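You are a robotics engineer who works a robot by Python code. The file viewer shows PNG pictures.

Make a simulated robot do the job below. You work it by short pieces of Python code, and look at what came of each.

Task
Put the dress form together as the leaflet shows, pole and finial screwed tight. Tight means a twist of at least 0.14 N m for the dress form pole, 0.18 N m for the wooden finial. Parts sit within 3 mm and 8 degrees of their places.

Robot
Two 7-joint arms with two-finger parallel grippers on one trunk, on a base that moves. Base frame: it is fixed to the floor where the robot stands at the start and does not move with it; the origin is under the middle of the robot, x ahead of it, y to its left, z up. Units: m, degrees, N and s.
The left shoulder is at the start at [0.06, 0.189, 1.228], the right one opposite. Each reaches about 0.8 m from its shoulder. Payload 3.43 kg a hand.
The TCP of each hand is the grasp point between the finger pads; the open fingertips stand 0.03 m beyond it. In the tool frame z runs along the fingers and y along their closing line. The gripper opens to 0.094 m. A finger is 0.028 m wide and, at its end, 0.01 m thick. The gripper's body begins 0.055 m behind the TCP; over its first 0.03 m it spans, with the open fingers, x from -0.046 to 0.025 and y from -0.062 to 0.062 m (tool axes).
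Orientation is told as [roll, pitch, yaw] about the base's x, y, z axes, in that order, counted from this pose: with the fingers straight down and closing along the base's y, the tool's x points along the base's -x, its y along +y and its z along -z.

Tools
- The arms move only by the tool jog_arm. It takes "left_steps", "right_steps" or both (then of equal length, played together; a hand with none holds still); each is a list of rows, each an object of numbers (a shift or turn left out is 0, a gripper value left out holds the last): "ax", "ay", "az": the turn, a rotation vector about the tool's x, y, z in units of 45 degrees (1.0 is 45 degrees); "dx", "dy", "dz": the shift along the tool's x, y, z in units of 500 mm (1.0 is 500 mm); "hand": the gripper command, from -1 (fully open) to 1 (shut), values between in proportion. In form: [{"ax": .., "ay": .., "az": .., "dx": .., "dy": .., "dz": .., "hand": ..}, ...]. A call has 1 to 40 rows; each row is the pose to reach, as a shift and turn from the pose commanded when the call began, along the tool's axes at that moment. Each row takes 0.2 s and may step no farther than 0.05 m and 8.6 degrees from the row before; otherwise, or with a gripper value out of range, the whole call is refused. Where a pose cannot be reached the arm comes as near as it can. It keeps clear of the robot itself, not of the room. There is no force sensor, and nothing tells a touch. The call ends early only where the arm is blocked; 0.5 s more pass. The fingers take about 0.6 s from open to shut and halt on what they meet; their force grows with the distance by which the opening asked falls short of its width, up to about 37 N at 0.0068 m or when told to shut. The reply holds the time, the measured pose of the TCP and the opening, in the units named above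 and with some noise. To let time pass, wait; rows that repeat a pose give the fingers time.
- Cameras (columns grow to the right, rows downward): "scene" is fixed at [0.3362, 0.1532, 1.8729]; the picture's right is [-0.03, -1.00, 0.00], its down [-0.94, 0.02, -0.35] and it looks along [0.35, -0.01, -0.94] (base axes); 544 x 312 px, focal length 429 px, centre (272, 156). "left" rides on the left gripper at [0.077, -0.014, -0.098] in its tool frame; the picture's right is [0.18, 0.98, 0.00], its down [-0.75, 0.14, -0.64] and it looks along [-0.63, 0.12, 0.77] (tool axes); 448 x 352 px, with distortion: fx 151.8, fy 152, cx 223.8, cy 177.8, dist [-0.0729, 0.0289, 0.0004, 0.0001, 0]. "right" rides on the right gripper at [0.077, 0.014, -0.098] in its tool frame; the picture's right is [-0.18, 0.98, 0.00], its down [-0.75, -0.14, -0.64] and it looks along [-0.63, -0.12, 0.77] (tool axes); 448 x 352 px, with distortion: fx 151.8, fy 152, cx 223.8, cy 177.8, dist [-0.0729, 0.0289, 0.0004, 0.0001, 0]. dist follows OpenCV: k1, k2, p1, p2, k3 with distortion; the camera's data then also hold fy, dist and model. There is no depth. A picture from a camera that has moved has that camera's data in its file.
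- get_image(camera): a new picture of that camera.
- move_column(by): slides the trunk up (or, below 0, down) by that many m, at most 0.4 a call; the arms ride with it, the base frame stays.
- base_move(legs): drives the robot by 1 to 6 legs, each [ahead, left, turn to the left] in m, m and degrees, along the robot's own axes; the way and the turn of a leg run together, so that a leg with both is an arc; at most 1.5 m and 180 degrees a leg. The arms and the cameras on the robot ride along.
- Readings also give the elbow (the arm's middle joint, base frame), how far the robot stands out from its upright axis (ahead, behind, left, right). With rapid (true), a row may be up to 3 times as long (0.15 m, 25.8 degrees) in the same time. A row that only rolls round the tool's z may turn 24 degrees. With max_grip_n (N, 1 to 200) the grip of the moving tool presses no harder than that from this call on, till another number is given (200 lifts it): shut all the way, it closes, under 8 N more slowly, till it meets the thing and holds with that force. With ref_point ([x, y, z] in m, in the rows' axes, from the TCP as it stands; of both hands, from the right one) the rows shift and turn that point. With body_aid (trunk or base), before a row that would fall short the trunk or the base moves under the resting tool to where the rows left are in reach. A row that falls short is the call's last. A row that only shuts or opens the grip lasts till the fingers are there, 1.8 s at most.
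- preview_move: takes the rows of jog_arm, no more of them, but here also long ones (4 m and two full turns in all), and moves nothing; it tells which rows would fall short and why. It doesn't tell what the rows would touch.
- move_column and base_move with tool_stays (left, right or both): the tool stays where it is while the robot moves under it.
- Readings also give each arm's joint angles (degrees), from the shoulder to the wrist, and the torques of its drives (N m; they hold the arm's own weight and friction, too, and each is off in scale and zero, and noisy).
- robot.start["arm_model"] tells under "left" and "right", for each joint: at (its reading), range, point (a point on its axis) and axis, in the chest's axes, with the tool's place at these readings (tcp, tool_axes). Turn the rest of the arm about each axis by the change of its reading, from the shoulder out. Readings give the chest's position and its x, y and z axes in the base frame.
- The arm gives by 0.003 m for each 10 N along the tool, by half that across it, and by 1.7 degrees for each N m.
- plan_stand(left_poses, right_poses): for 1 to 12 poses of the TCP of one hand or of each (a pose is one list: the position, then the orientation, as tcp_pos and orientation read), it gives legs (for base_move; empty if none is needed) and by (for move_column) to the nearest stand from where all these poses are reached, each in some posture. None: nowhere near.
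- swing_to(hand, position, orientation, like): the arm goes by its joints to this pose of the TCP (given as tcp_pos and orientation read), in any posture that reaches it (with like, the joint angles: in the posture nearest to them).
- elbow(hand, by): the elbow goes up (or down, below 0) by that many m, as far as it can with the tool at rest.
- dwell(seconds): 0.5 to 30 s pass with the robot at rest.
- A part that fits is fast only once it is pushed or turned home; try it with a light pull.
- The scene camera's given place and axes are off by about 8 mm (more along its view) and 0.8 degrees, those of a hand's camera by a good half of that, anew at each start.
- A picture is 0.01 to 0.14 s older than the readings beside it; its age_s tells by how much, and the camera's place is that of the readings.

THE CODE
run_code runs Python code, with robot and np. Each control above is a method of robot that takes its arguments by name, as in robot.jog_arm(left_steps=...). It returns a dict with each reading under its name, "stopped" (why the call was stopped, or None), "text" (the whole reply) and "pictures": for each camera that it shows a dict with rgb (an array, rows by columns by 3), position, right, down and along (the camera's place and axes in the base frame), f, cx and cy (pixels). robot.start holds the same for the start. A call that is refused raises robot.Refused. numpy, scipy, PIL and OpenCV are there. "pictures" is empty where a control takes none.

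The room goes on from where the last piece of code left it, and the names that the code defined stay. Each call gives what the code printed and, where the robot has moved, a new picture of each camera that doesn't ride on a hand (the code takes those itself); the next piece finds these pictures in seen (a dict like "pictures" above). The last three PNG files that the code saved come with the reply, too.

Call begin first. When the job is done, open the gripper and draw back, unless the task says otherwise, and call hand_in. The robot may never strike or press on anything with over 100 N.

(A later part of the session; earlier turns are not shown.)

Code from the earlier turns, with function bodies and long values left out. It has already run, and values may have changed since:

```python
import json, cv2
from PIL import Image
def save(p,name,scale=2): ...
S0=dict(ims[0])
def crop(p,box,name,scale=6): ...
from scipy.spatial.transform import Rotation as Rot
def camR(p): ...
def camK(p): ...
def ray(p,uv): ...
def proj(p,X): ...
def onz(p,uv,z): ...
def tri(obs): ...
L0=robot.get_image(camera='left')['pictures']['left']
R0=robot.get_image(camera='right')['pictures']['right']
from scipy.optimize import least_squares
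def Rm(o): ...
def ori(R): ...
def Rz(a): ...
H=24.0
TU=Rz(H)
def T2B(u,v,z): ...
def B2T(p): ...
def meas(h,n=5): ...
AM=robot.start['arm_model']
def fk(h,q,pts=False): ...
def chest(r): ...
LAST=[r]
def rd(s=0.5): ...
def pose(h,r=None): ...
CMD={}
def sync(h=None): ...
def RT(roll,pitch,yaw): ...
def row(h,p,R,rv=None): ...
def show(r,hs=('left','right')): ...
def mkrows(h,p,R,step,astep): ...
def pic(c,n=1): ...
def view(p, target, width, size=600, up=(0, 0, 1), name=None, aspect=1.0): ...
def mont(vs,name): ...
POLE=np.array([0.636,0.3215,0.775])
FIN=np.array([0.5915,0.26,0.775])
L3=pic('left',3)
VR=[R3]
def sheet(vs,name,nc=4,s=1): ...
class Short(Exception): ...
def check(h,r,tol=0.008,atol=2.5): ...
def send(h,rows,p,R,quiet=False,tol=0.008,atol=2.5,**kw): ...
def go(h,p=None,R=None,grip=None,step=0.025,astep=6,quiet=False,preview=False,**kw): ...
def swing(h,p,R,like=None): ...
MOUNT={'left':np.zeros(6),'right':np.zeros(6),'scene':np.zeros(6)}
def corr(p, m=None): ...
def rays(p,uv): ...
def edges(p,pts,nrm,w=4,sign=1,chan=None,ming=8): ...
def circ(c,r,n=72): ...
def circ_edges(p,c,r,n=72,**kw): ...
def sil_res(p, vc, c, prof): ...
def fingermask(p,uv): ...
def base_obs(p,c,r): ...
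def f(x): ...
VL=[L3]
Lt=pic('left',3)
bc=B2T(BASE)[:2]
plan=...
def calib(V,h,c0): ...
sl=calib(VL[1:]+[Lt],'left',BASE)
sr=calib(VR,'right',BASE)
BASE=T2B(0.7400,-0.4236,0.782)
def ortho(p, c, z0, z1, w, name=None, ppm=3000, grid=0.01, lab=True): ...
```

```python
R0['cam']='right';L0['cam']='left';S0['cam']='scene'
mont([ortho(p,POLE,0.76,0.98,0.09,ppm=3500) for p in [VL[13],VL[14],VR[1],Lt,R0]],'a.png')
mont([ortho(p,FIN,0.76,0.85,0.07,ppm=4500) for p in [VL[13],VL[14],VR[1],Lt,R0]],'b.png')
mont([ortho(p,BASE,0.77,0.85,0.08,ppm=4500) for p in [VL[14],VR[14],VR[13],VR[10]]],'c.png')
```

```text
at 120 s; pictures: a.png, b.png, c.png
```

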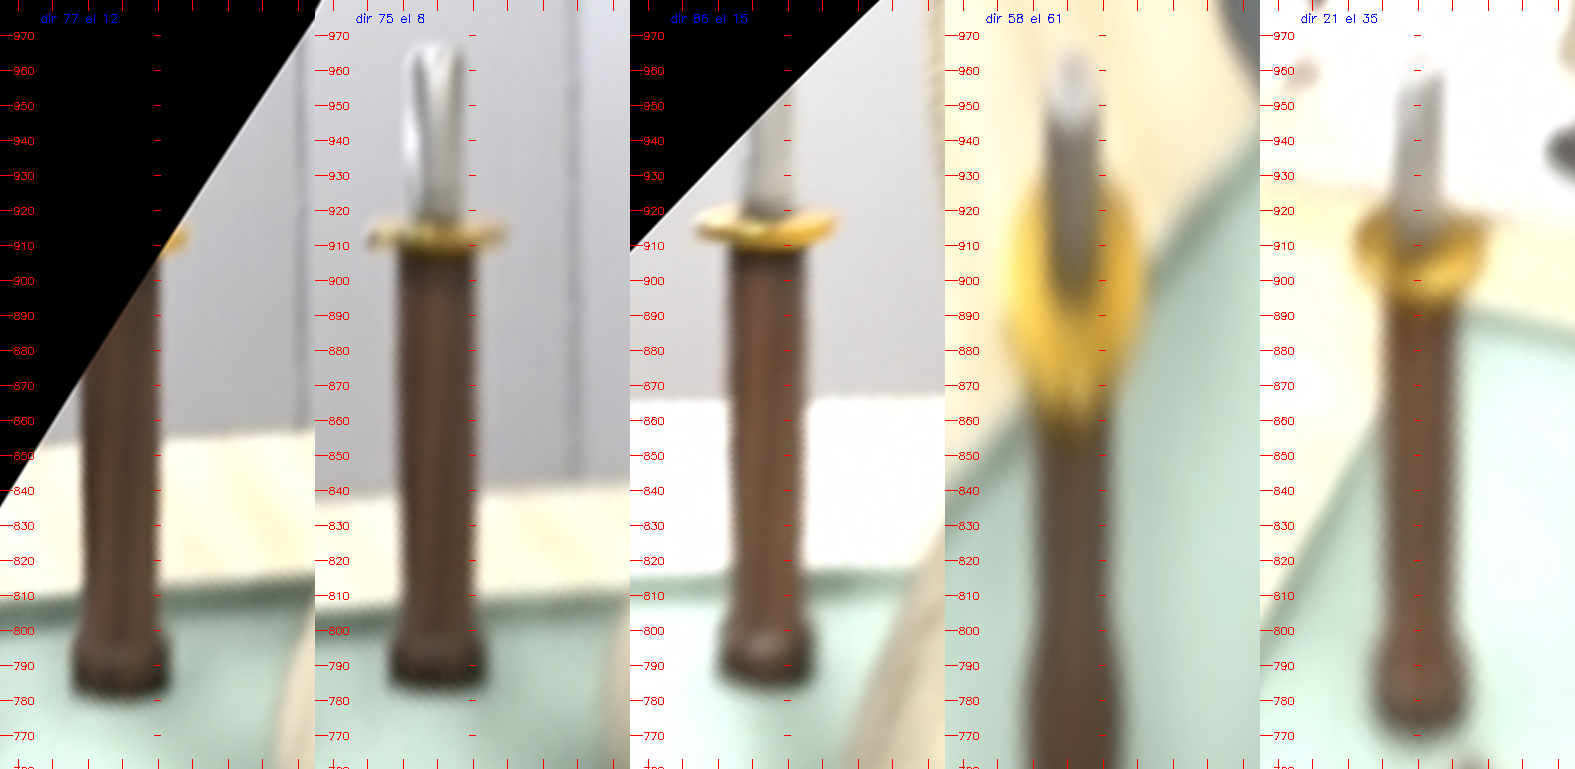

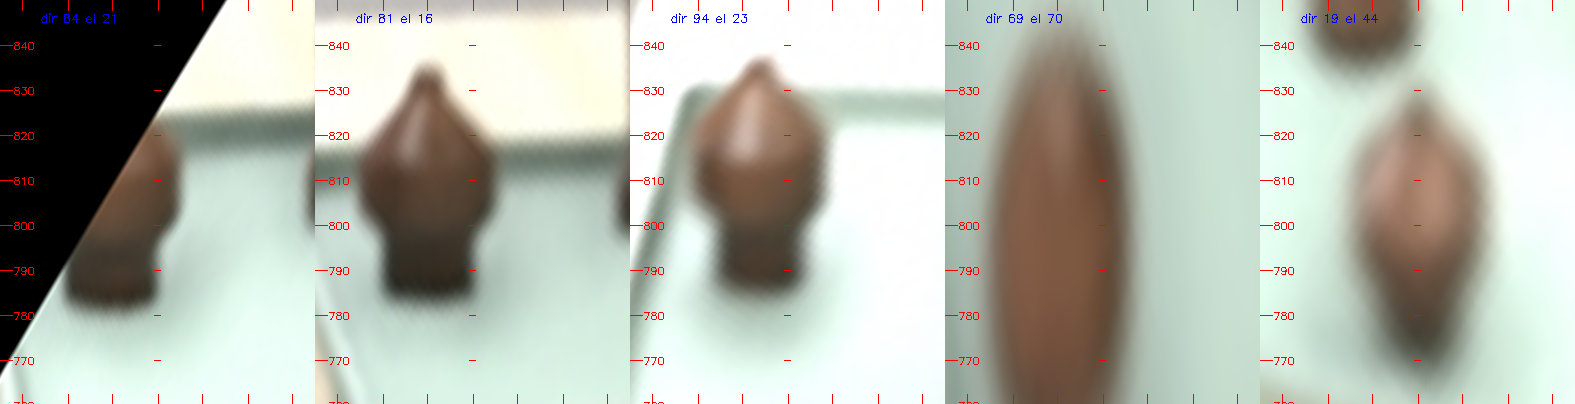

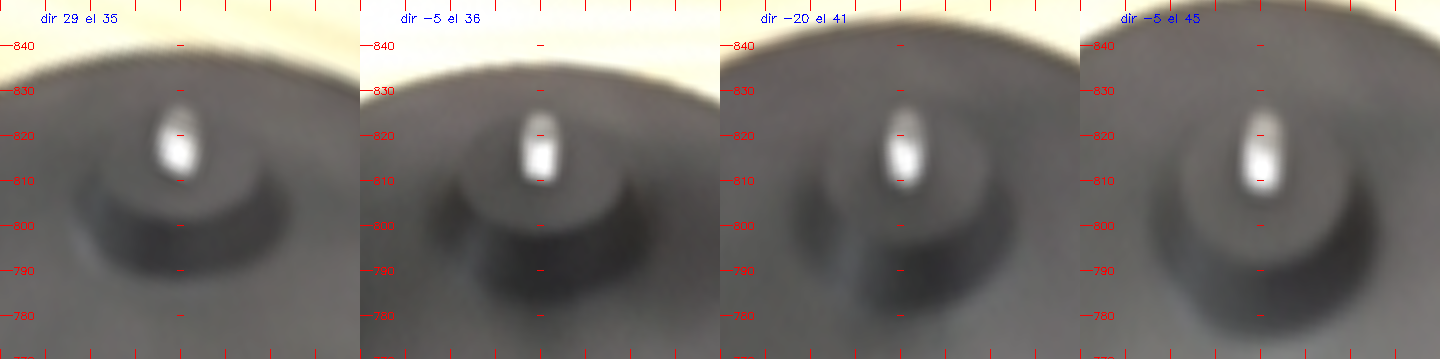

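```python
go('left',T2B(0.64,-0.40,1.07),RT(0,0,0))
go('left',T2B(0.62,-0.20,1.07)); 
go('left',T2B(0.62,-0.10,1.07)); rd(); VT=[pic('left',3)]
go('left',T2B(0.64,0.05,1.05)); rd(); VP=[pic('left',3)]
go('left',T2B(0.69,0.06,1.02),RT(0,0,-45)); rd(); VP.append(pic('left',3))
go('left',T2B(0.72,0.06,1.02),RT(0,0,-90)); rd(); VP.append(pic('left',3))
POLE=T2B(0.722,0.035,0.785)
sheet(VT+VP,'a.png',2,1.6)
mont([ortho(p,POLE,0.76,1.0,0.09,ppm=3500) for p in VT+VP],'b.png')
```

```text
left T [ 0.6404 -0.3996  1.0715] ori [-0.  -0.2  0.1] w 0.0941 q [-37.2, 14.0, 17.3, 116.8, -0.2, 31.7, 37.6] tq [0.29, -6.58, -8.44, -4.92, 0.05, 0.02, -0.03] err mm [0.4 0.4 1.5] [ 0.1 -0.2  0.1]
left T [ 0.6199 -0.1976  1.0712] ori [-0.1 -0.1 -0. ] w 0.0941 q [1.5, 1.4, 22.0, 133.4, 0.4, 23.0, -1.6] tq [-0.5, -4.46, -6.65, -3.58, 0.0, -0.08, -0.02] err mm [-0.1  2.4  1.2] [-0.1 -0.1 -0. ]
left T [ 0.6179 -0.0986  1.069 ] ori [0. 0. 0.] w 0.0941 q [24.1, 4.3, 21.7, 129.5, 0.1, 24.5, -24.0] tq [-0.4, -5.59, -7.12, -3.48, -0.08, -0.08, 0.01] err mm [-2.1  1.4 -1. ] [0. 0. 0.]
left T [0.6388 0.0525 1.0516] ori [-0.1  0.1  0.1] w 0.0941 q [44.9, 21.5, 18.3, 108.2, 0.0, 31.9, -44.6] tq [-0.11, -8.21, -8.9, -4.43, -0.04, -0.01, 0.03] err mm [-1.2  2.5  1.6] [-0.1  0.1  0.1]
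left T [0.6891 0.0608 1.0212] ori [ -0.2   0.1 -45.2] w 0.0941 q [40.8, 31.6, 17.5, 97.6, -0.1, 33.4, -85.8] tq [0.59, -9.65, -9.07, -4.47, 0.06, -0.11, -0.01] err mm [-0.9  0.8  1.2] [-0.2  0.2 -0.2]
left T [0.7181 0.0599 1.0205] ori [ -0.1   0.1 -90.2] w 0.0941 q [38.3, 35.1, 16.2, 92.2, 0.0, 36.5, -128.2] tq [0.6, -9.76, -10.01, -5.18, -0.05, 0.02, 0.04] err mm [-1.9 -0.1  0.5] [ 0.1  0.1 -0.2]
at 134 s; pictures: scene, a.png, b.png
```

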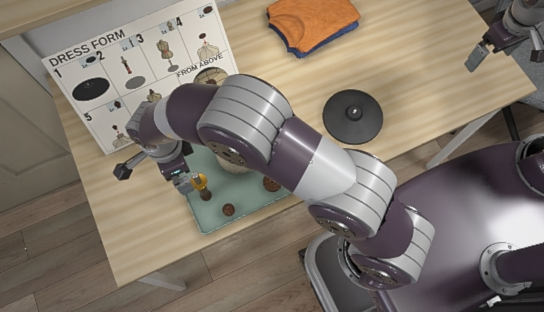

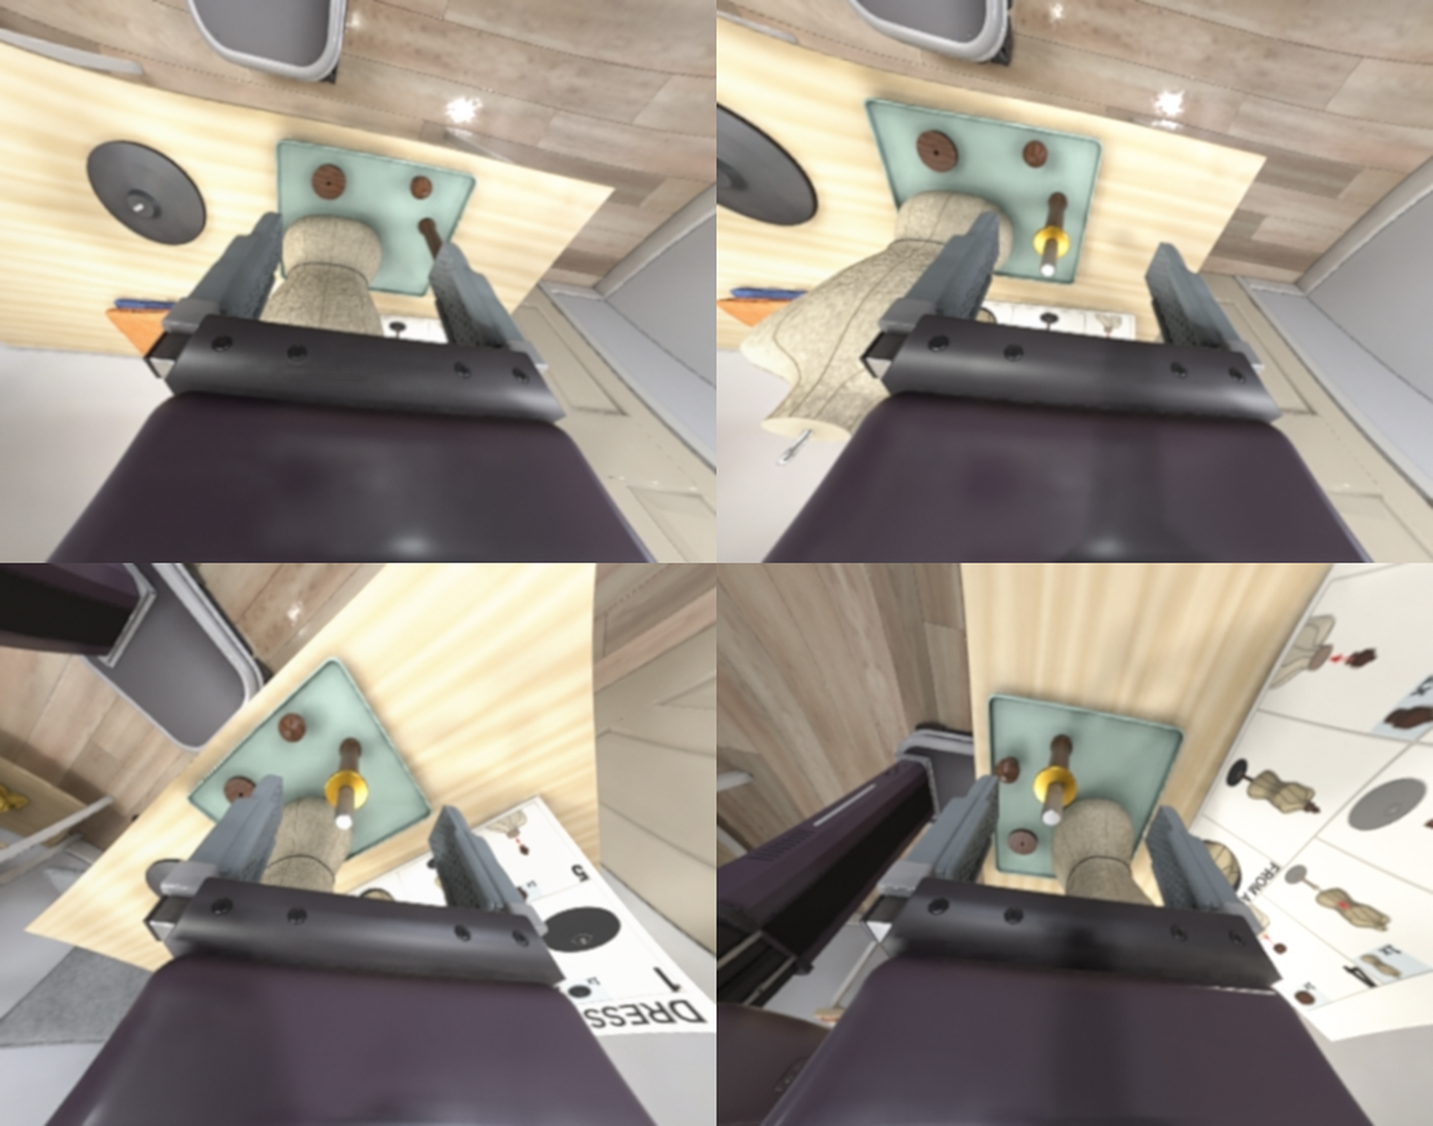

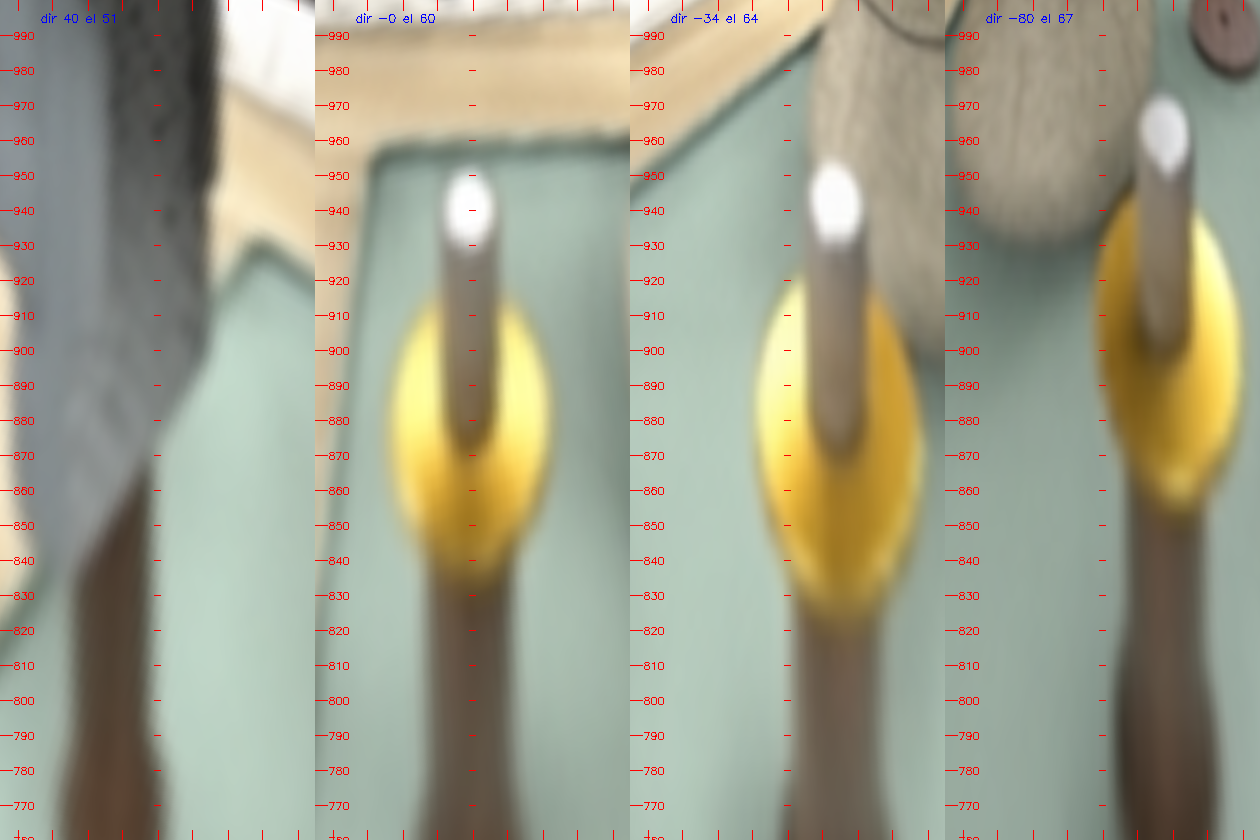

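```python
def blob(p,X,rad,score,frac=0.5):
    uv=proj(p,X)[0]; g=score(p['rgb'].astype(float))
    for it in range(3):
        yy,xx=np.mgrid[:g.shape[0],:g.shape[1]]; m=(xx-uv[0])**2+(yy-uv[1])**2<rad**2
        lo=np.percentile(g[m],25); hi=g[m].max()
        w=np.clip(g-(lo+frac*(hi-lo)),0,(hi-lo)*.2)*m
        uv=np.array([(w*xx).sum(),(w*yy).sum()])/w.sum()
    return uv
X=T2B(0.703,0.036,0.965)
obs=[(corr(p),blob(corr(p),X,8,lambda g:g.min(2))) for p in VP+[L3]]
X,e=tri(obs);print(B2T(X),e)
POLE=np.array([X[0],X[1],0.785])
mont([ortho(p,POLE,0.76,1.0,0.07,ppm=3500) for p in VT+VP+[VL[14],VR[1]]],'b.png')
```

```text
[0.7029 0.0352 0.9668] [array([-0.6,  0.1]), array([0.9, 0. ]), array([-0.9, -0.5]), array([-0.3,  0.2])]
at 134 s; pictures: b.png
```

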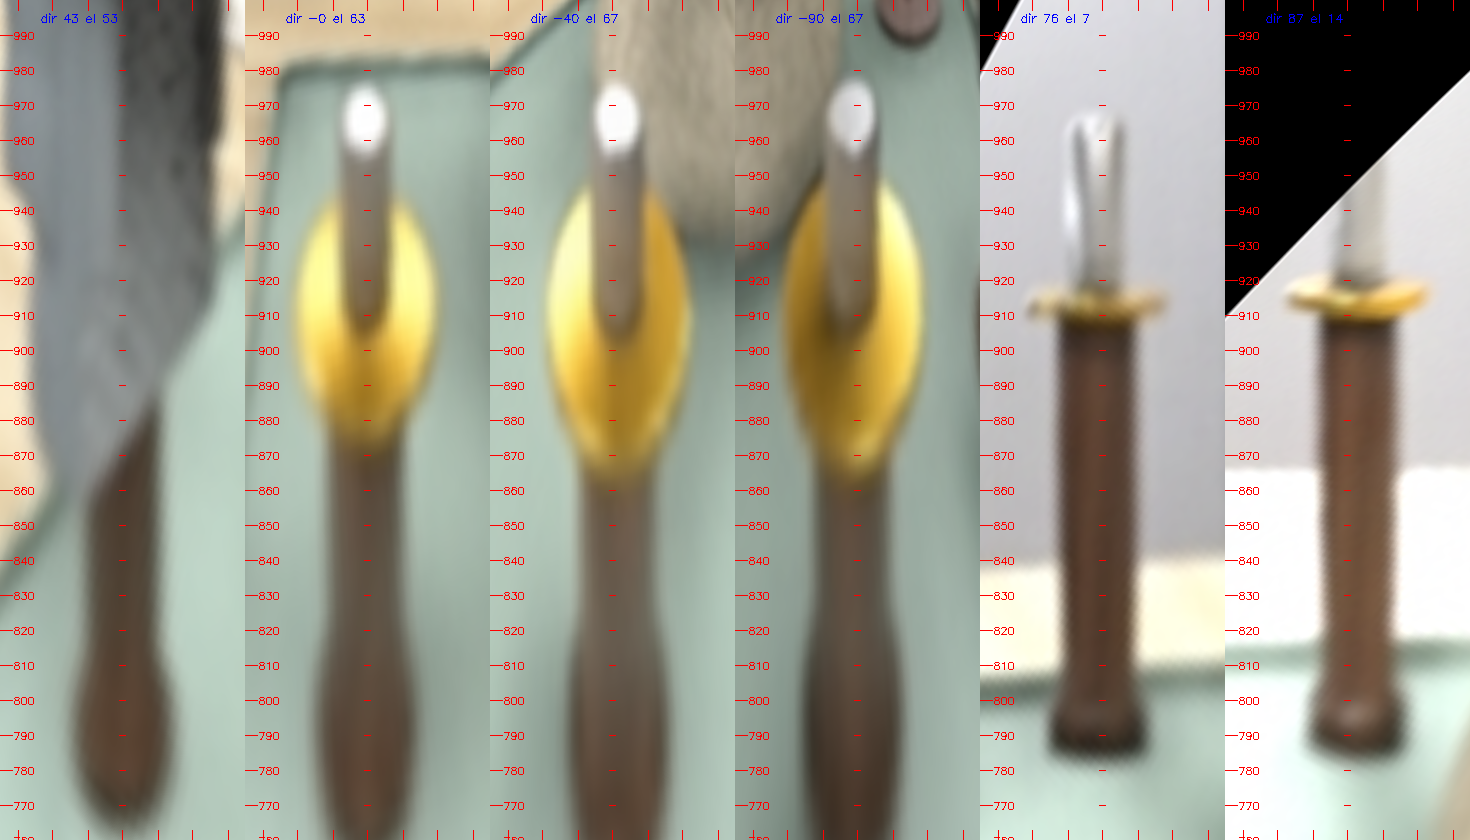

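```python
def hw(w): return float(np.clip(1-2*w/0.094,-1,1))
def fine(h,p,R=None,n=2,tol=0.0004):
    # nudge the command until the reading is at p
    for i in range(n):
        rd(); e=np.array(p)-pose(h)[0]
        dR=np.eye(3) if R is None else R@pose(h)[1].T
        if np.linalg.norm(e)<tol and np.degrees(Rot.from_matrix(dR).magnitude())<0.15: break
        go(h,CMD[h][0]+e,dR@CMD[h][1],quiet=True)
    rd(); print('fine',h,'T',B2T(pose(h)[0]),'res mm',np.round(B2T(pose(h)[0]-p)*1000,1),'ori',np.round(ori(TU.T@pose(h)[1]),1))
def intool(p,X): 
    t,R=p['tcp']; return R.T@(X-t)
tp=np.array([POLE[0],POLE[1],1.005])
go('left',tp,RT(0,0,-90),grip=hw(0.06))
tp[2]=0.951
go('left',tp,step=0.012); fine('left',tp,RT(0,0,-90))
p=pic('left',3); save(p,'left.png')
q=corr(p); uv=blob(q,[POLE[0],POLE[1],0.9668],12,lambda g:g.min(2)); X=onz(q,uv,0.9668); print(B2T(X),intool(p,X))
ortho(p,POLE,0.76,1.0,0.09,'a.png',ppm=3500);
```

```text
left T [0.7012 0.0379 1.0055] ori [ -0.2   0.  -90.1] w 0.0601 q [37.2, 32.1, 19.4, 97.9, -0.1, 30.5, -126.9] tq [0.29, -9.1, -9.77, -4.62, 0.03, 0.01, -0.02] err mm [-1.7  2.7  0.5] [-0.1  0.2 -0.1]
left T [0.7003 0.0374 0.9513] ori [ -0.2  -0.1 -90.1] w 0.0601 q [37.1, 38.9, 22.3, 94.8, 0.0, 24.0, -126.9] tq [0.2, -10.19, -9.16, -3.62, -0.05, -0.09, 0.01] err mm [-2.6  2.2  0.3] [-0.2  0.1 -0.1]
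fine left T [0.7022 0.0362 0.9517] res mm [-0.7  1.   0.7] ori [  0.3  -0.5 -89.9]
[0.7005 0.0384 0.9668] [ 0.002  -0.0017 -0.0151]
at 139 s; pictures: scene, left.png, a.png
```

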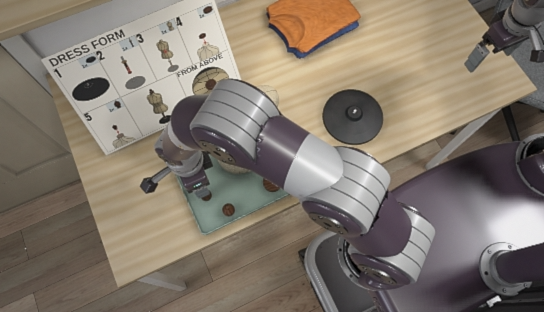

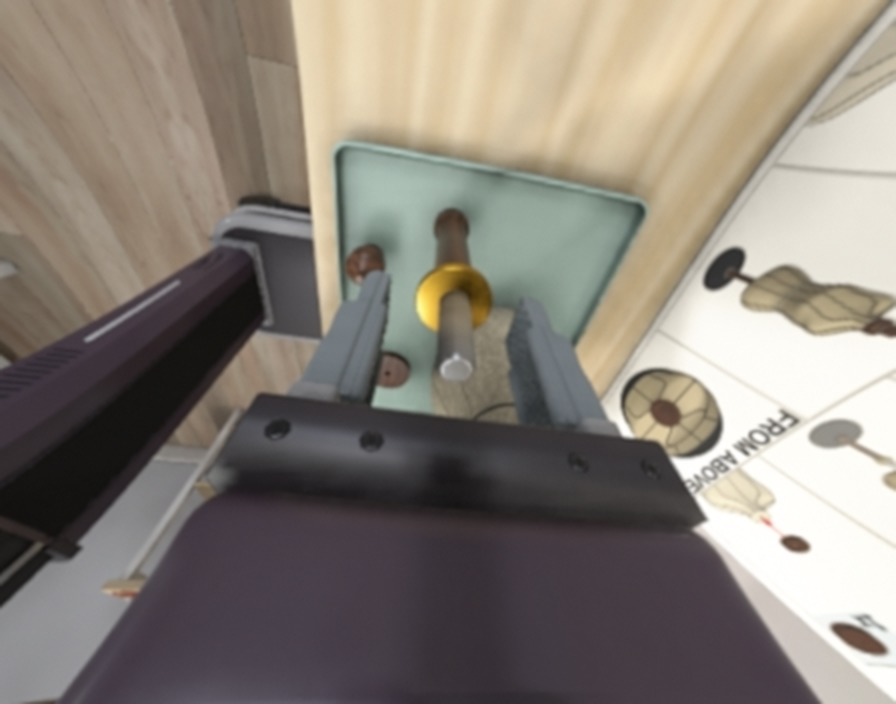

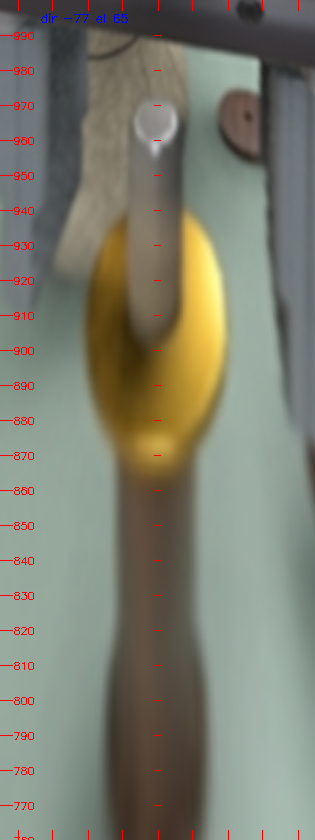

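```python
def fitcircle(views,c,r,freez=False,freer=True,n=72,sel=None,**kw):
    c=np.array(c,float)
    for it in range(3):
        OB=[]
        for p in views:
            q=corr(p); e,idx=circ_edges(q,c,r,n=n,**kw)
            if len(e)>3: OB.append((q,rays(q,e)))
        def f(x): return np.concatenate([sil_res(q,vc,x[:2],[(x[2],x[3])]) for q,vc in OB]+[[(x[2]-c[2])*(1 if freez else 1e6),(x[3]-r)*(1 if freer else 1e6)]])
        s=least_squares(f,np.r_[c,r],loss='soft_l1',f_scale=.2,x_scale=.001)
        c=s.x[:3];r=s.x[3]
    return c,r,np.median(abs(s.fun)),len(s.fun)
YEL=dict(chan=[.5,.5,-1],sign=-1,ming=10,w=4)
for v in VP+[p]:
    c,r_,m,n=fitcircle([v],[POLE[0],POLE[1],0.9145],0.02,**YEL); print(B2T(c),r_,m,n,intool(v,c))
c,r_,m,n=fitcircle(VP+[p],[POLE[0],POLE[1],0.9145],0.02,freez=True,**YEL); print(B2T(c),r_,m,n,intool(p,c))
print(B2T(CMD['left'][0]),ori(TU.T@CMD['left'][1]))
```

```text
[0.7043 0.0358 0.9145] 0.02020451327022765 0.13765291888071313 65 [-0.0658 -0.0166  0.1371]
[0.7032 0.0337 0.9145] 0.02033535398467253 0.14285732857300296 63 [-0.0295 -0.0086  0.1066]
[0.7045 0.0334 0.9145] 0.019966880052892082 0.22636019601218677 64 [-0.0266 -0.0134  0.1059]
[0.7034 0.0352 0.9145] 0.019728796031425213 0.33642734112751543 62 [-0.0007  0.001   0.0372]
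[0.7036 0.0348 0.9146] 0.01992425159066045 0.5112782216265562 247 [-0.0011  0.0011  0.0371]
[0.7034 0.0348 0.9512] [  0.4    -0.001 -89.8  ]
at 139 s; pictures: none, as the robot has not moved
```

```python
go('left',None,RT(0,0.2,-90)); rd(); show(LAST[0],['left'])
def grip(h,g,n=4,force=None,quiet=False):
    kw={} if force is None else dict(max_grip_n=force)
    r=robot.jog_arm(**{h+'_steps':[dict(hand=float(g))]*n},**kw); LAST[0]=r
    if not quiet: show(r,[h])
    return r
grip('left',hw(0.025),3)
grip('left',1,5,force=15)
grip('left',1,4,force=200)
p1=pic('left',2)
go('left',CMD['left'][0]+[0,0,0.03],step=0.008)
go('left',CMD['left'][0]+[0,0,0.07],step=0.015); rd()
p2=pic('left',3)
sheet([p1,p2],'a.png',2,1.8)
for v in (p1,p2):
    t,R=v['tcp']; c,r_,m,n=fitcircle([v],t-[0,0,0.037],0.02,**YEL); print(B2T(c),r_,m,n,intool(v,c))
```

```text
left T [0.7027 0.0363 0.9518] ori [  0.    0.2 -89.9] w 0.0601 q [36.9, 38.9, 22.4, 94.8, -0.3, 23.8, -126.4] tq [0.15, -9.64, -9.53, -4.09, 0.04, 0.04, -0.02] err mm [-0.7  1.5  0.6] [-0.  -0.   0.1]
left T [0.7028 0.0355 0.9506] ori [  0.    0.2 -89.9] w 0.0601 q [36.9, 38.9, 22.4, 94.8, -0.2, 23.8, -126.5] tq [0.0, -9.93, -9.21, -3.81, 0.0, -0.03, 0.0] err mm [-0.6  0.7 -0.6] [-0.  -0.   0.1]
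left T [0.7024 0.0355 0.9506] ori [ -0.    0.1 -89.9] w 0.0252 q [36.9, 38.9, 22.4, 94.8, -0.3, 23.9, -126.4] tq [0.13, -9.82, -9.43, -3.82, -0.03, -0.04, 0.01] err mm [-1.   0.6 -0.6] [-0.1 -0.   0.1]
left T [0.7024 0.0357 0.9507] ori [ -0.    0.1 -89.9] w 0.0156 q [36.9, 38.8, 22.4, 94.8, -0.1, 23.9, -126.6] tq [0.03, -9.75, -8.99, -3.47, -0.12, 0.14, 0.0] err mm [-1.   0.9 -0.5] [-0.1 -0.   0.1]
left T [0.7029 0.0354 0.9507] ori [ -0.1   0.1 -89.9] w 0.0152 q [36.8, 38.9, 22.3, 94.7, -0.4, 24.0, -126.3] tq [-0.07, -9.82, -9.26, -3.95, 0.0, -0.02, -0.01] err mm [-0.6  0.6 -0.5] [-0.1  0.1  0.1]
left T [0.7021 0.0357 0.9816] ori [ -0.1   0.1 -89.9] w 0.0152 q [37.0, 34.8, 21.1, 96.6, -0.1, 27.4, -126.6] tq [0.24, -9.56, -9.81, -4.85, -0.03, 0.03, 0.03] err mm [-1.3  0.9  0.4] [-0.1  0.1  0.1]
left T [0.7007 0.0364 1.0521] ori [ -0.1   0.1 -89.9] w 0.0152 q [37.1, 26.6, 17.3, 99.1, -0.1, 37.0, -126.8] tq [0.08, -9.02, -10.02, -5.65, -0.03, -0.01, 0.04] err mm [-2.7  1.5  0.9] [-0.1  0.1  0.1]
[0.7026 0.0363 0.9137] 0.01840763120953049 0.1365996957389673 26 [ 0.0008 -0.0002  0.037 ]
[0.7005 0.0382 1.0151] 0.01817800438372192 0.09118666025293613 26 [ 0.0015 -0.0016  0.037 ]
at 146 s; pictures: scene, a.png
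```

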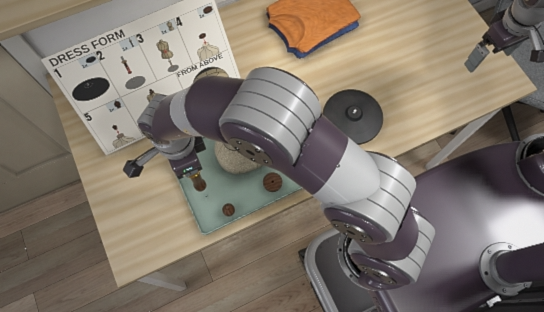

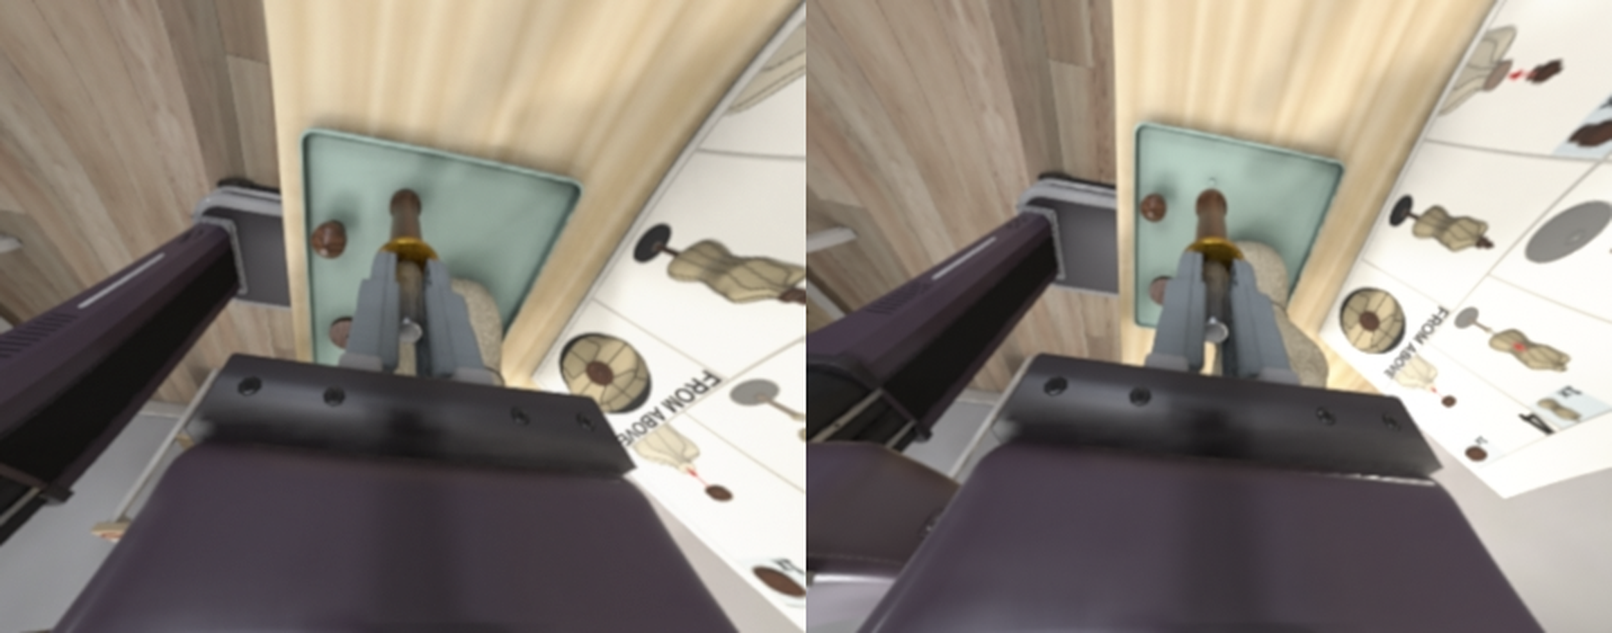

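```python
crop(p2,(190,70,260,150),'b.png',8)
go('left',T2B(0.625,0.02,1.06),RT(0,0,-60))
go('left',T2B(0.62,-0.15,1.06),RT(0,0,-20))
go('left',T2B(0.64,-0.35,1.06),RT(0,0,0))
go('left',np.array([BASE[0],BASE[1],1.035]),RT(0,0,0))
def ik(h,p,R,r=None,n=30,seed=None):
    r=r or LAST[0]; c,C=chest(r); pl=C.T@(p-c); Rl=C.T@R
    rg=np.array(AM[h]['range']); out=[]; rng=np.random.default_rng(0)
    for i in range(n):
        q0=rg[:,0]+rng.random(7)*(rg[:,1]-rg[:,0]) if (seed is None or i) else np.clip(seed,rg[:,0]+1,rg[:,1]-1)
        def f(q):
            a,B=fk(h,q); return np.r_[(a-pl)*100,Rot.from_matrix(B@Rl.T).as_rotvec()*20,(q[2]-30)*1e-3]
        s=least_squares(f,q0,bounds=(rg[:,0],rg[:,1]),max_nfev=60)
        if np.linalg.norm(s.fun[:6])<0.05 and not any(np.abs(s.x-o).max()<15 for o in out): out.append(s.x)
    return out
def Rzx(z,x):
    z=np.array(z,float);z/=np.linalg.norm(z);x=np.array(x,float);x=x-z*(x@z);x/=np.linalg.norm(x)
    return TU@np.array([x,np.cross(z,x),z]).T
def Rtilt(az,tilt,xdir=(0,0,1)):
    a=np.radians(az);t=np.radians(tilt); return Rzx([np.cos(a)*np.sin(t),np.sin(a)*np.sin(t),-np.cos(t)],xdir)
for az,tilt in [(90,55),(60,55),(45,55),(60,45)]:
    R=Rtilt(az,tilt); tip=BASE+T2B(-0.035*np.cos(np.radians(az)),-0.035*np.sin(np.radians(az)),0.025)
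    print(az,tilt,[np.round(q) for q in ik('right',tip-0.03*R[:,2],R,n=12)])
```

```text
left T [0.6236 0.0208 1.0602] ori [  0.    0.3 -60. ] w 0.0152 q [42.9, 14.5, 21.7, 113.7, -0.3, 30.0, -102.5] tq [-0.31, -7.06, -9.12, -4.97, -0.1, 0.03, 0.04] err mm [-1.4  0.8  0.2] [ 0.2  0.2 -0. ]
left T [ 0.6187 -0.1505  1.0614] ori [ -0.1   0.  -20. ] w 0.0152 q [12.7, 1.3, 26.1, 130.4, 0.3, 22.1, -32.8] tq [0.1, -5.2, -7.29, -3.82, -0.03, -0.08, 0.02] err mm [-1.3 -0.5  1.4] [-0.1 -0.  -0. ]
left T [ 0.6374 -0.3497  1.0601] ori [-0.2  0.2 -0. ] w 0.0152 q [-29.4, 8.9, 24.0, 120.1, 0.5, 26.9, 29.3] tq [-0.04, -6.73, -8.39, -4.28, -0.11, 0.03, 0.06] err mm [-2.6  0.3  0.1] [-0.3  0.1  0. ]
left T [ 0.7399 -0.4223  1.0343] ori [-0.1  0.1  0. ] w 0.0001 q [-31.5, 31.2, 17.9, 93.2, 0.1, 37.6, 31.6] tq [0.15, -9.83, -9.49, -4.78, 0.01, -0.08, 0.0] err mm [-0.1  1.3 -0.7] [-0.1  0.1  0. ]
90 55 [array([  11.,   71.,   30.,   71., -106.,  -57., -172.])]
60 55 [array([  9.,  44.,  83.,  53., 111.,  55.,  -0.]), array([  9.,  71.,  30.,  97., -59., -63., 161.])]
45 55 [array([  1.,  73.,  30., 105., -37., -77., 159.])]
60 45 [array([  3.,  64.,  30., 101., 128.,  53., -17.]), array([   3.,   32.,   91.,   50.,  -69.,  -42., -172.]), array([  3.,  64.,  30., 101., -52., -53., 163.])]
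at 155 s; pictures: scene, b.png
```

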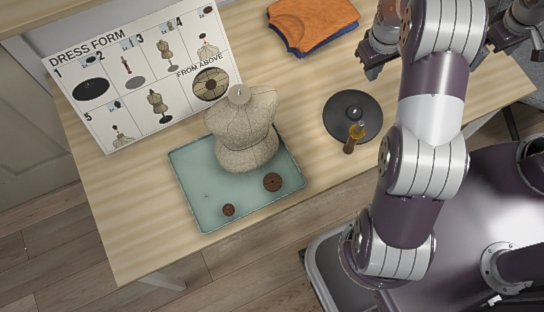

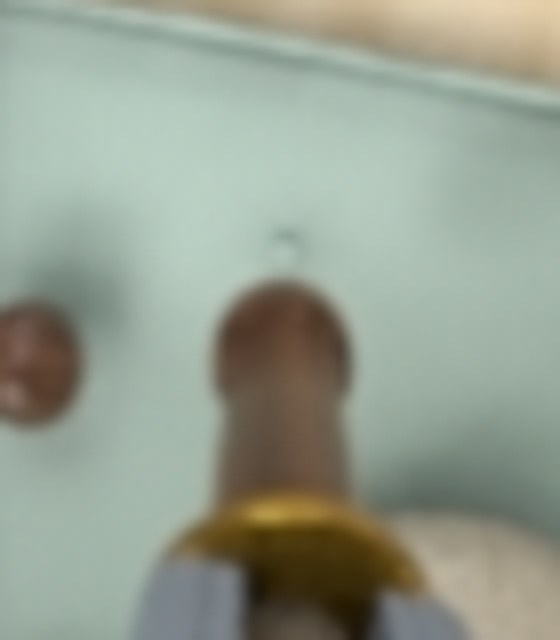

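```python
rd(1); show(LAST[0])
s1=pic('scene',4); l=pic('left',3); r_=pic('right',3)
crop(s1,(300,80,410,180),'a.png',8)
sheet([l,r_],'b.png',2,2)
```

```text
left T [ 0.74   -0.4223  1.0343] ori [-0.2  0.1  0. ] w 0.0001 q [-31.5, 31.2, 17.9, 93.3, 0.1, 37.6, 31.6] tq [-0.08, -9.83, -9.71, -4.85, -0.01, -0.04, 0.02] err mm [ 0.   1.3 -0.7] [-0.2  0.   0. ]
right T [ 0.6615 -0.7004  1.0313] ori [-0.1 -0.1  0.3] w 0.0941 q [22.9, 16.1, 23.1, 119.0, -0.1, 21.5, -23.3] tq [-0.05, -8.87, -6.53, -3.06, -0.05, -0.07, -0.02] err mm [0.3 0.9 0.8] [0. 0. 0.]
at 156 s; pictures: scene, a.png, b.png
```

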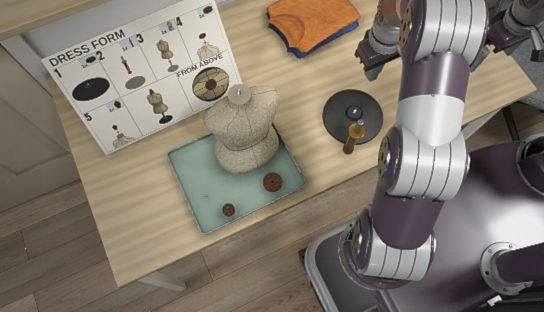

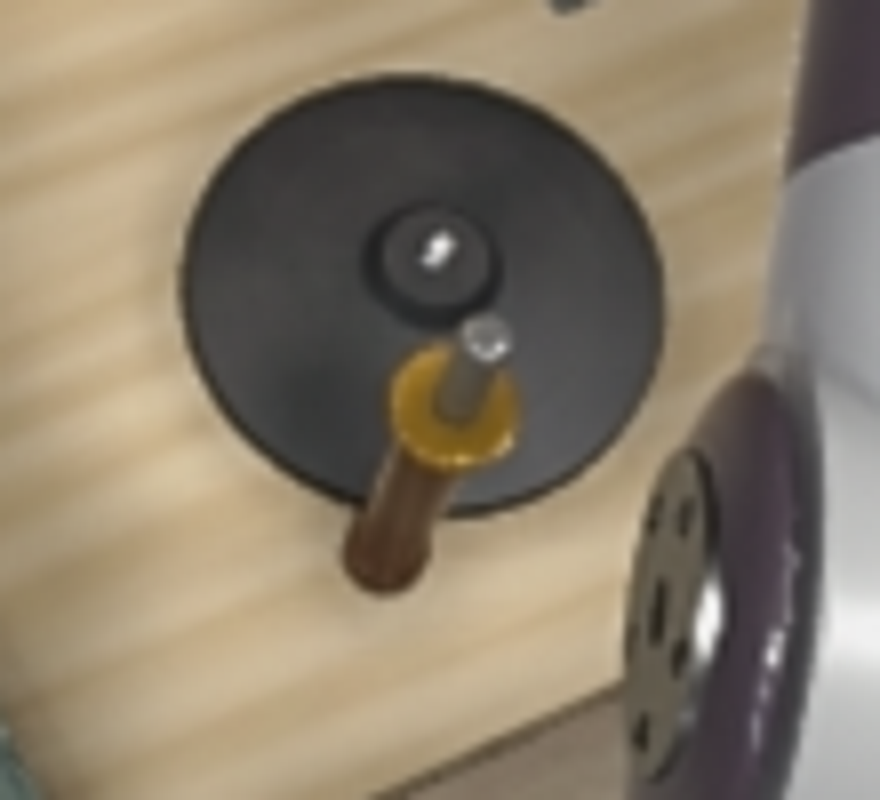

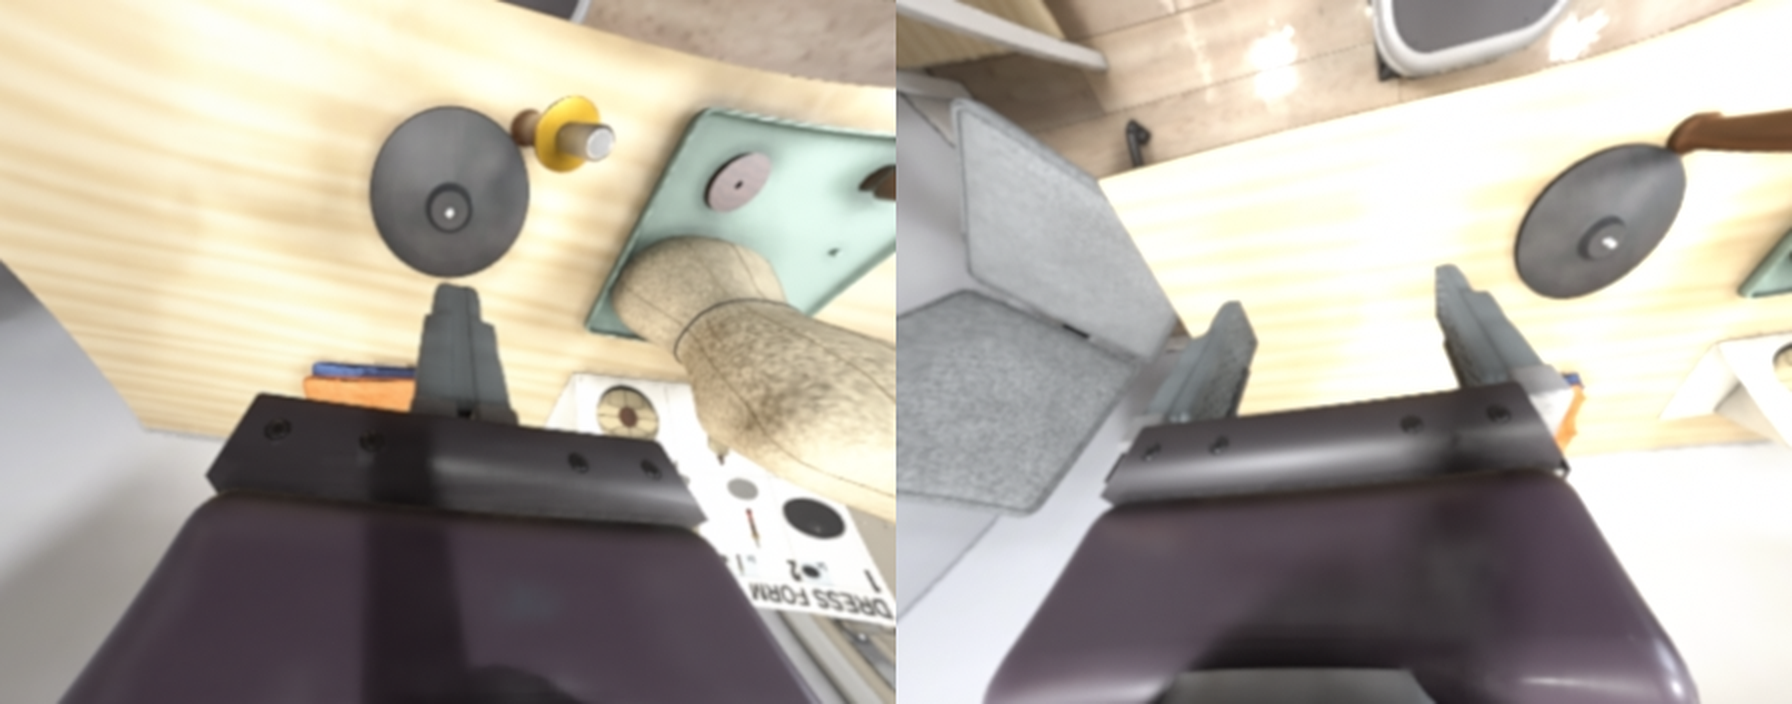

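```python
a=np.hstack([p1['rgb'][90:210,185:270],p2['rgb'][90:210,185:270],l['rgb'][90:210,185:270]]); Image.fromarray(a).resize((a.shape[1]*6,a.shape[0]*6),Image.BICUBIC).save('a.png')
def fitbase(views,c0=None):
    c0=BASE if c0 is None else c0; out=[]
    for p in views:
        q=corr(p); vc=rays(q,base_obs(q,np.r_[c0[:2],0.788],0.085))
        z0,th,rr,b=(sl if p['cam']=='left' else sr).x[8:12]
        s=least_squares(lambda x: sil_res(q,vc,x,[(z0,rr),(z0+th,rr)])-b,c0[:2],loss='cauchy',f_scale=.3,x_scale=.001)
        out.append(np.r_[s.x,0.782]); print('base',p['cam'],B2T(out[-1]),len(vc),np.round(np.median(abs(s.fun)),2))
    return out
fitbase([l,r_])
X=onz(corr(l),(284,67),0.911); print(B2T(X))
c,rr,m,n=fitcircle([l],X,0.02,**YEL); print(B2T(c),rr,m,n)
print(B2T(onz(corr(l),(299.5,71),0.963)),B2T(onz(corr(l),(265,64),0.79)))
POLE=np.r_[c[:2],0.782]
mont([ortho(v,POLE,0.76,1.0,0.07,ppm=3500) for v in [l,r_,s1]],'b.png')
```

```text
base left [ 0.7404 -0.4238  0.782 ] 64 0.07
base right [ 0.7419 -0.4226  0.782 ] 68 0.21
[ 0.6595 -0.3647  0.911 ]
[ 0.6608 -0.3651  0.911 ] 0.01941988602910829 0.10061317918692618 63
[ 0.6604 -0.3658  0.963 ] [ 0.6602 -0.3619  0.79  ]
at 156 s; pictures: a.png, b.png
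```

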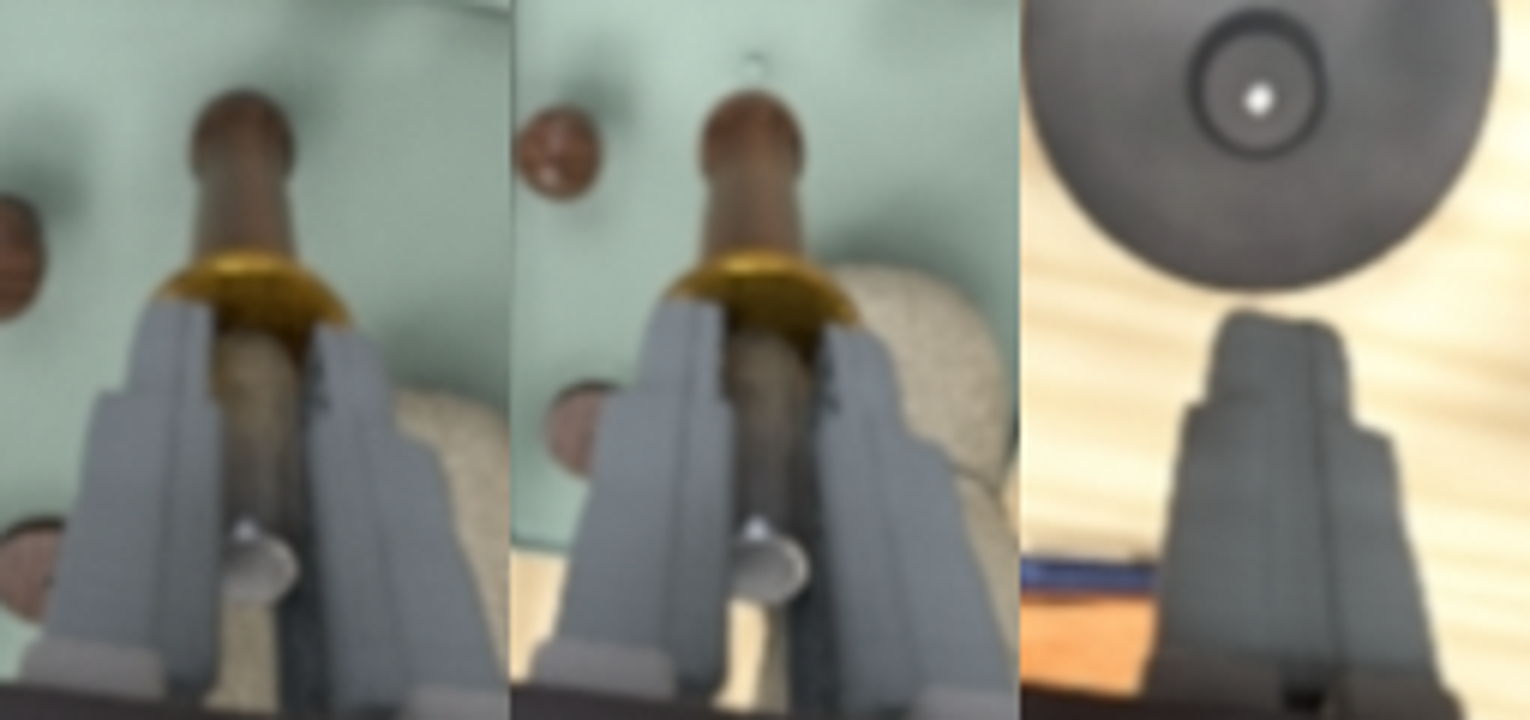

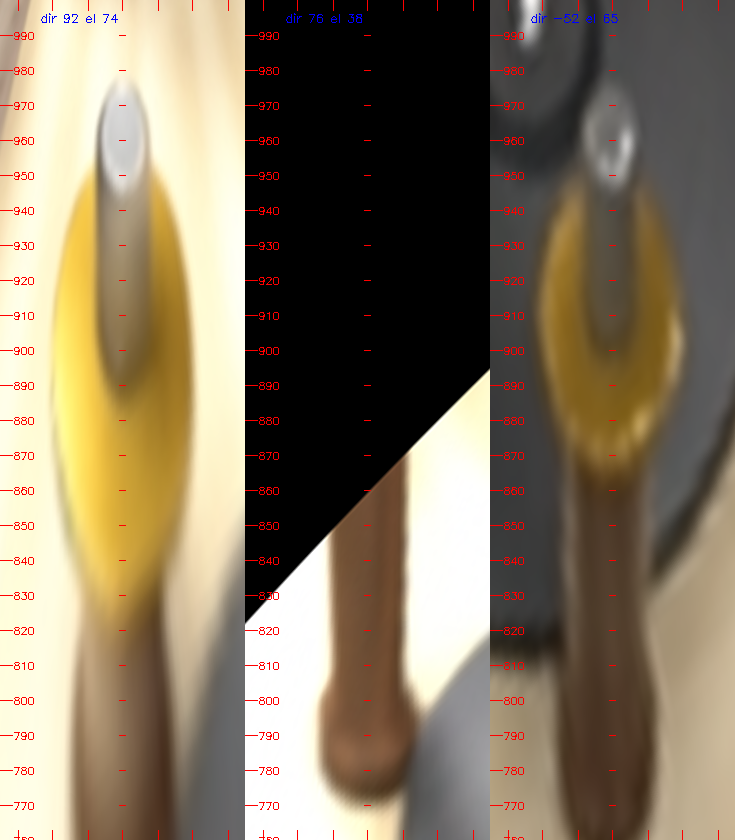

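```python
grip('left',hw(0.07),4,quiet=True)
tp=np.array([POLE[0],POLE[1],1.035])
go('left',tp,RT(0,0,90),step=0.02)
tp[2]=0.975
go('left',tp,step=0.012); rd(); a=pic('left',3)
go('left',tp,RT(0,0,0)); rd(); b=pic('left',3)
for v in (a,b):
    c,rr,m,n=fitcircle([v],[POLE[0],POLE[1],0.911],0.02,**YEL); print(B2T(c),rr,m,n,intool(v,c))
c,rr,m,n=fitcircle([a,b,l],[POLE[0],POLE[1],0.911],0.02,freez=True,**YEL); print(B2T(c),rr,m,n)
POLE=np.r_[c[:2],0.782]
mont([ortho(v,POLE,0.76,1.0,0.07,ppm=3500) for v in [a,b]],'b.png'); sheet([a,b],'a.png',2,1.6)
```

```text
left T [ 0.6593 -0.3651  1.0352] ori [-0.2  0.2 90.1] w 0.07 q [-30.1, 15.2, 25.9, 113.6, 0.1, 25.0, 120.3] tq [-0.4, -6.86, -8.69, -4.37, -0.1, 0.03, 0.04] err mm [-1.5  0.   0.2] [-0.1 -0.3  0.1]
left T [ 0.6585 -0.3644  0.976 ] ori [-0.1  0.1 90. ] w 0.07 q [-30.2, 23.1, 30.7, 110.4, 0.1, 15.6, 120.1] tq [-0.2, -8.34, -8.14, -2.76, 0.0, -0.14, 0.01] err mm [-2.2  0.8  1. ] [-0.1 -0.1  0. ]
left T [ 0.6592 -0.365   0.9749] ori [0.2 0.  0.1] w 0.07 q [-30.1, 23.3, 30.8, 109.7, -0.6, 16.2, 31.0] tq [-0.11, -7.79, -8.5, -3.17, -0.04, 0.04, -0.02] err mm [-1.5  0.1 -0.1] [0.2 0.1 0.1]
[ 0.6608 -0.365   0.911 ] 0.019341031464831127 0.22891738627239006 61 [ 0.0006 -0.0023  0.0653]
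[ 0.6607 -0.3645  0.911 ] 0.020232781536104104 0.3535601648025676 62 [-0.0015  0.0002  0.0639]
[ 0.6607 -0.3644  0.9095] 0.019733798224865814 0.2505301742121516 183
at 167 s; pictures: scene, b.png, a.png
```

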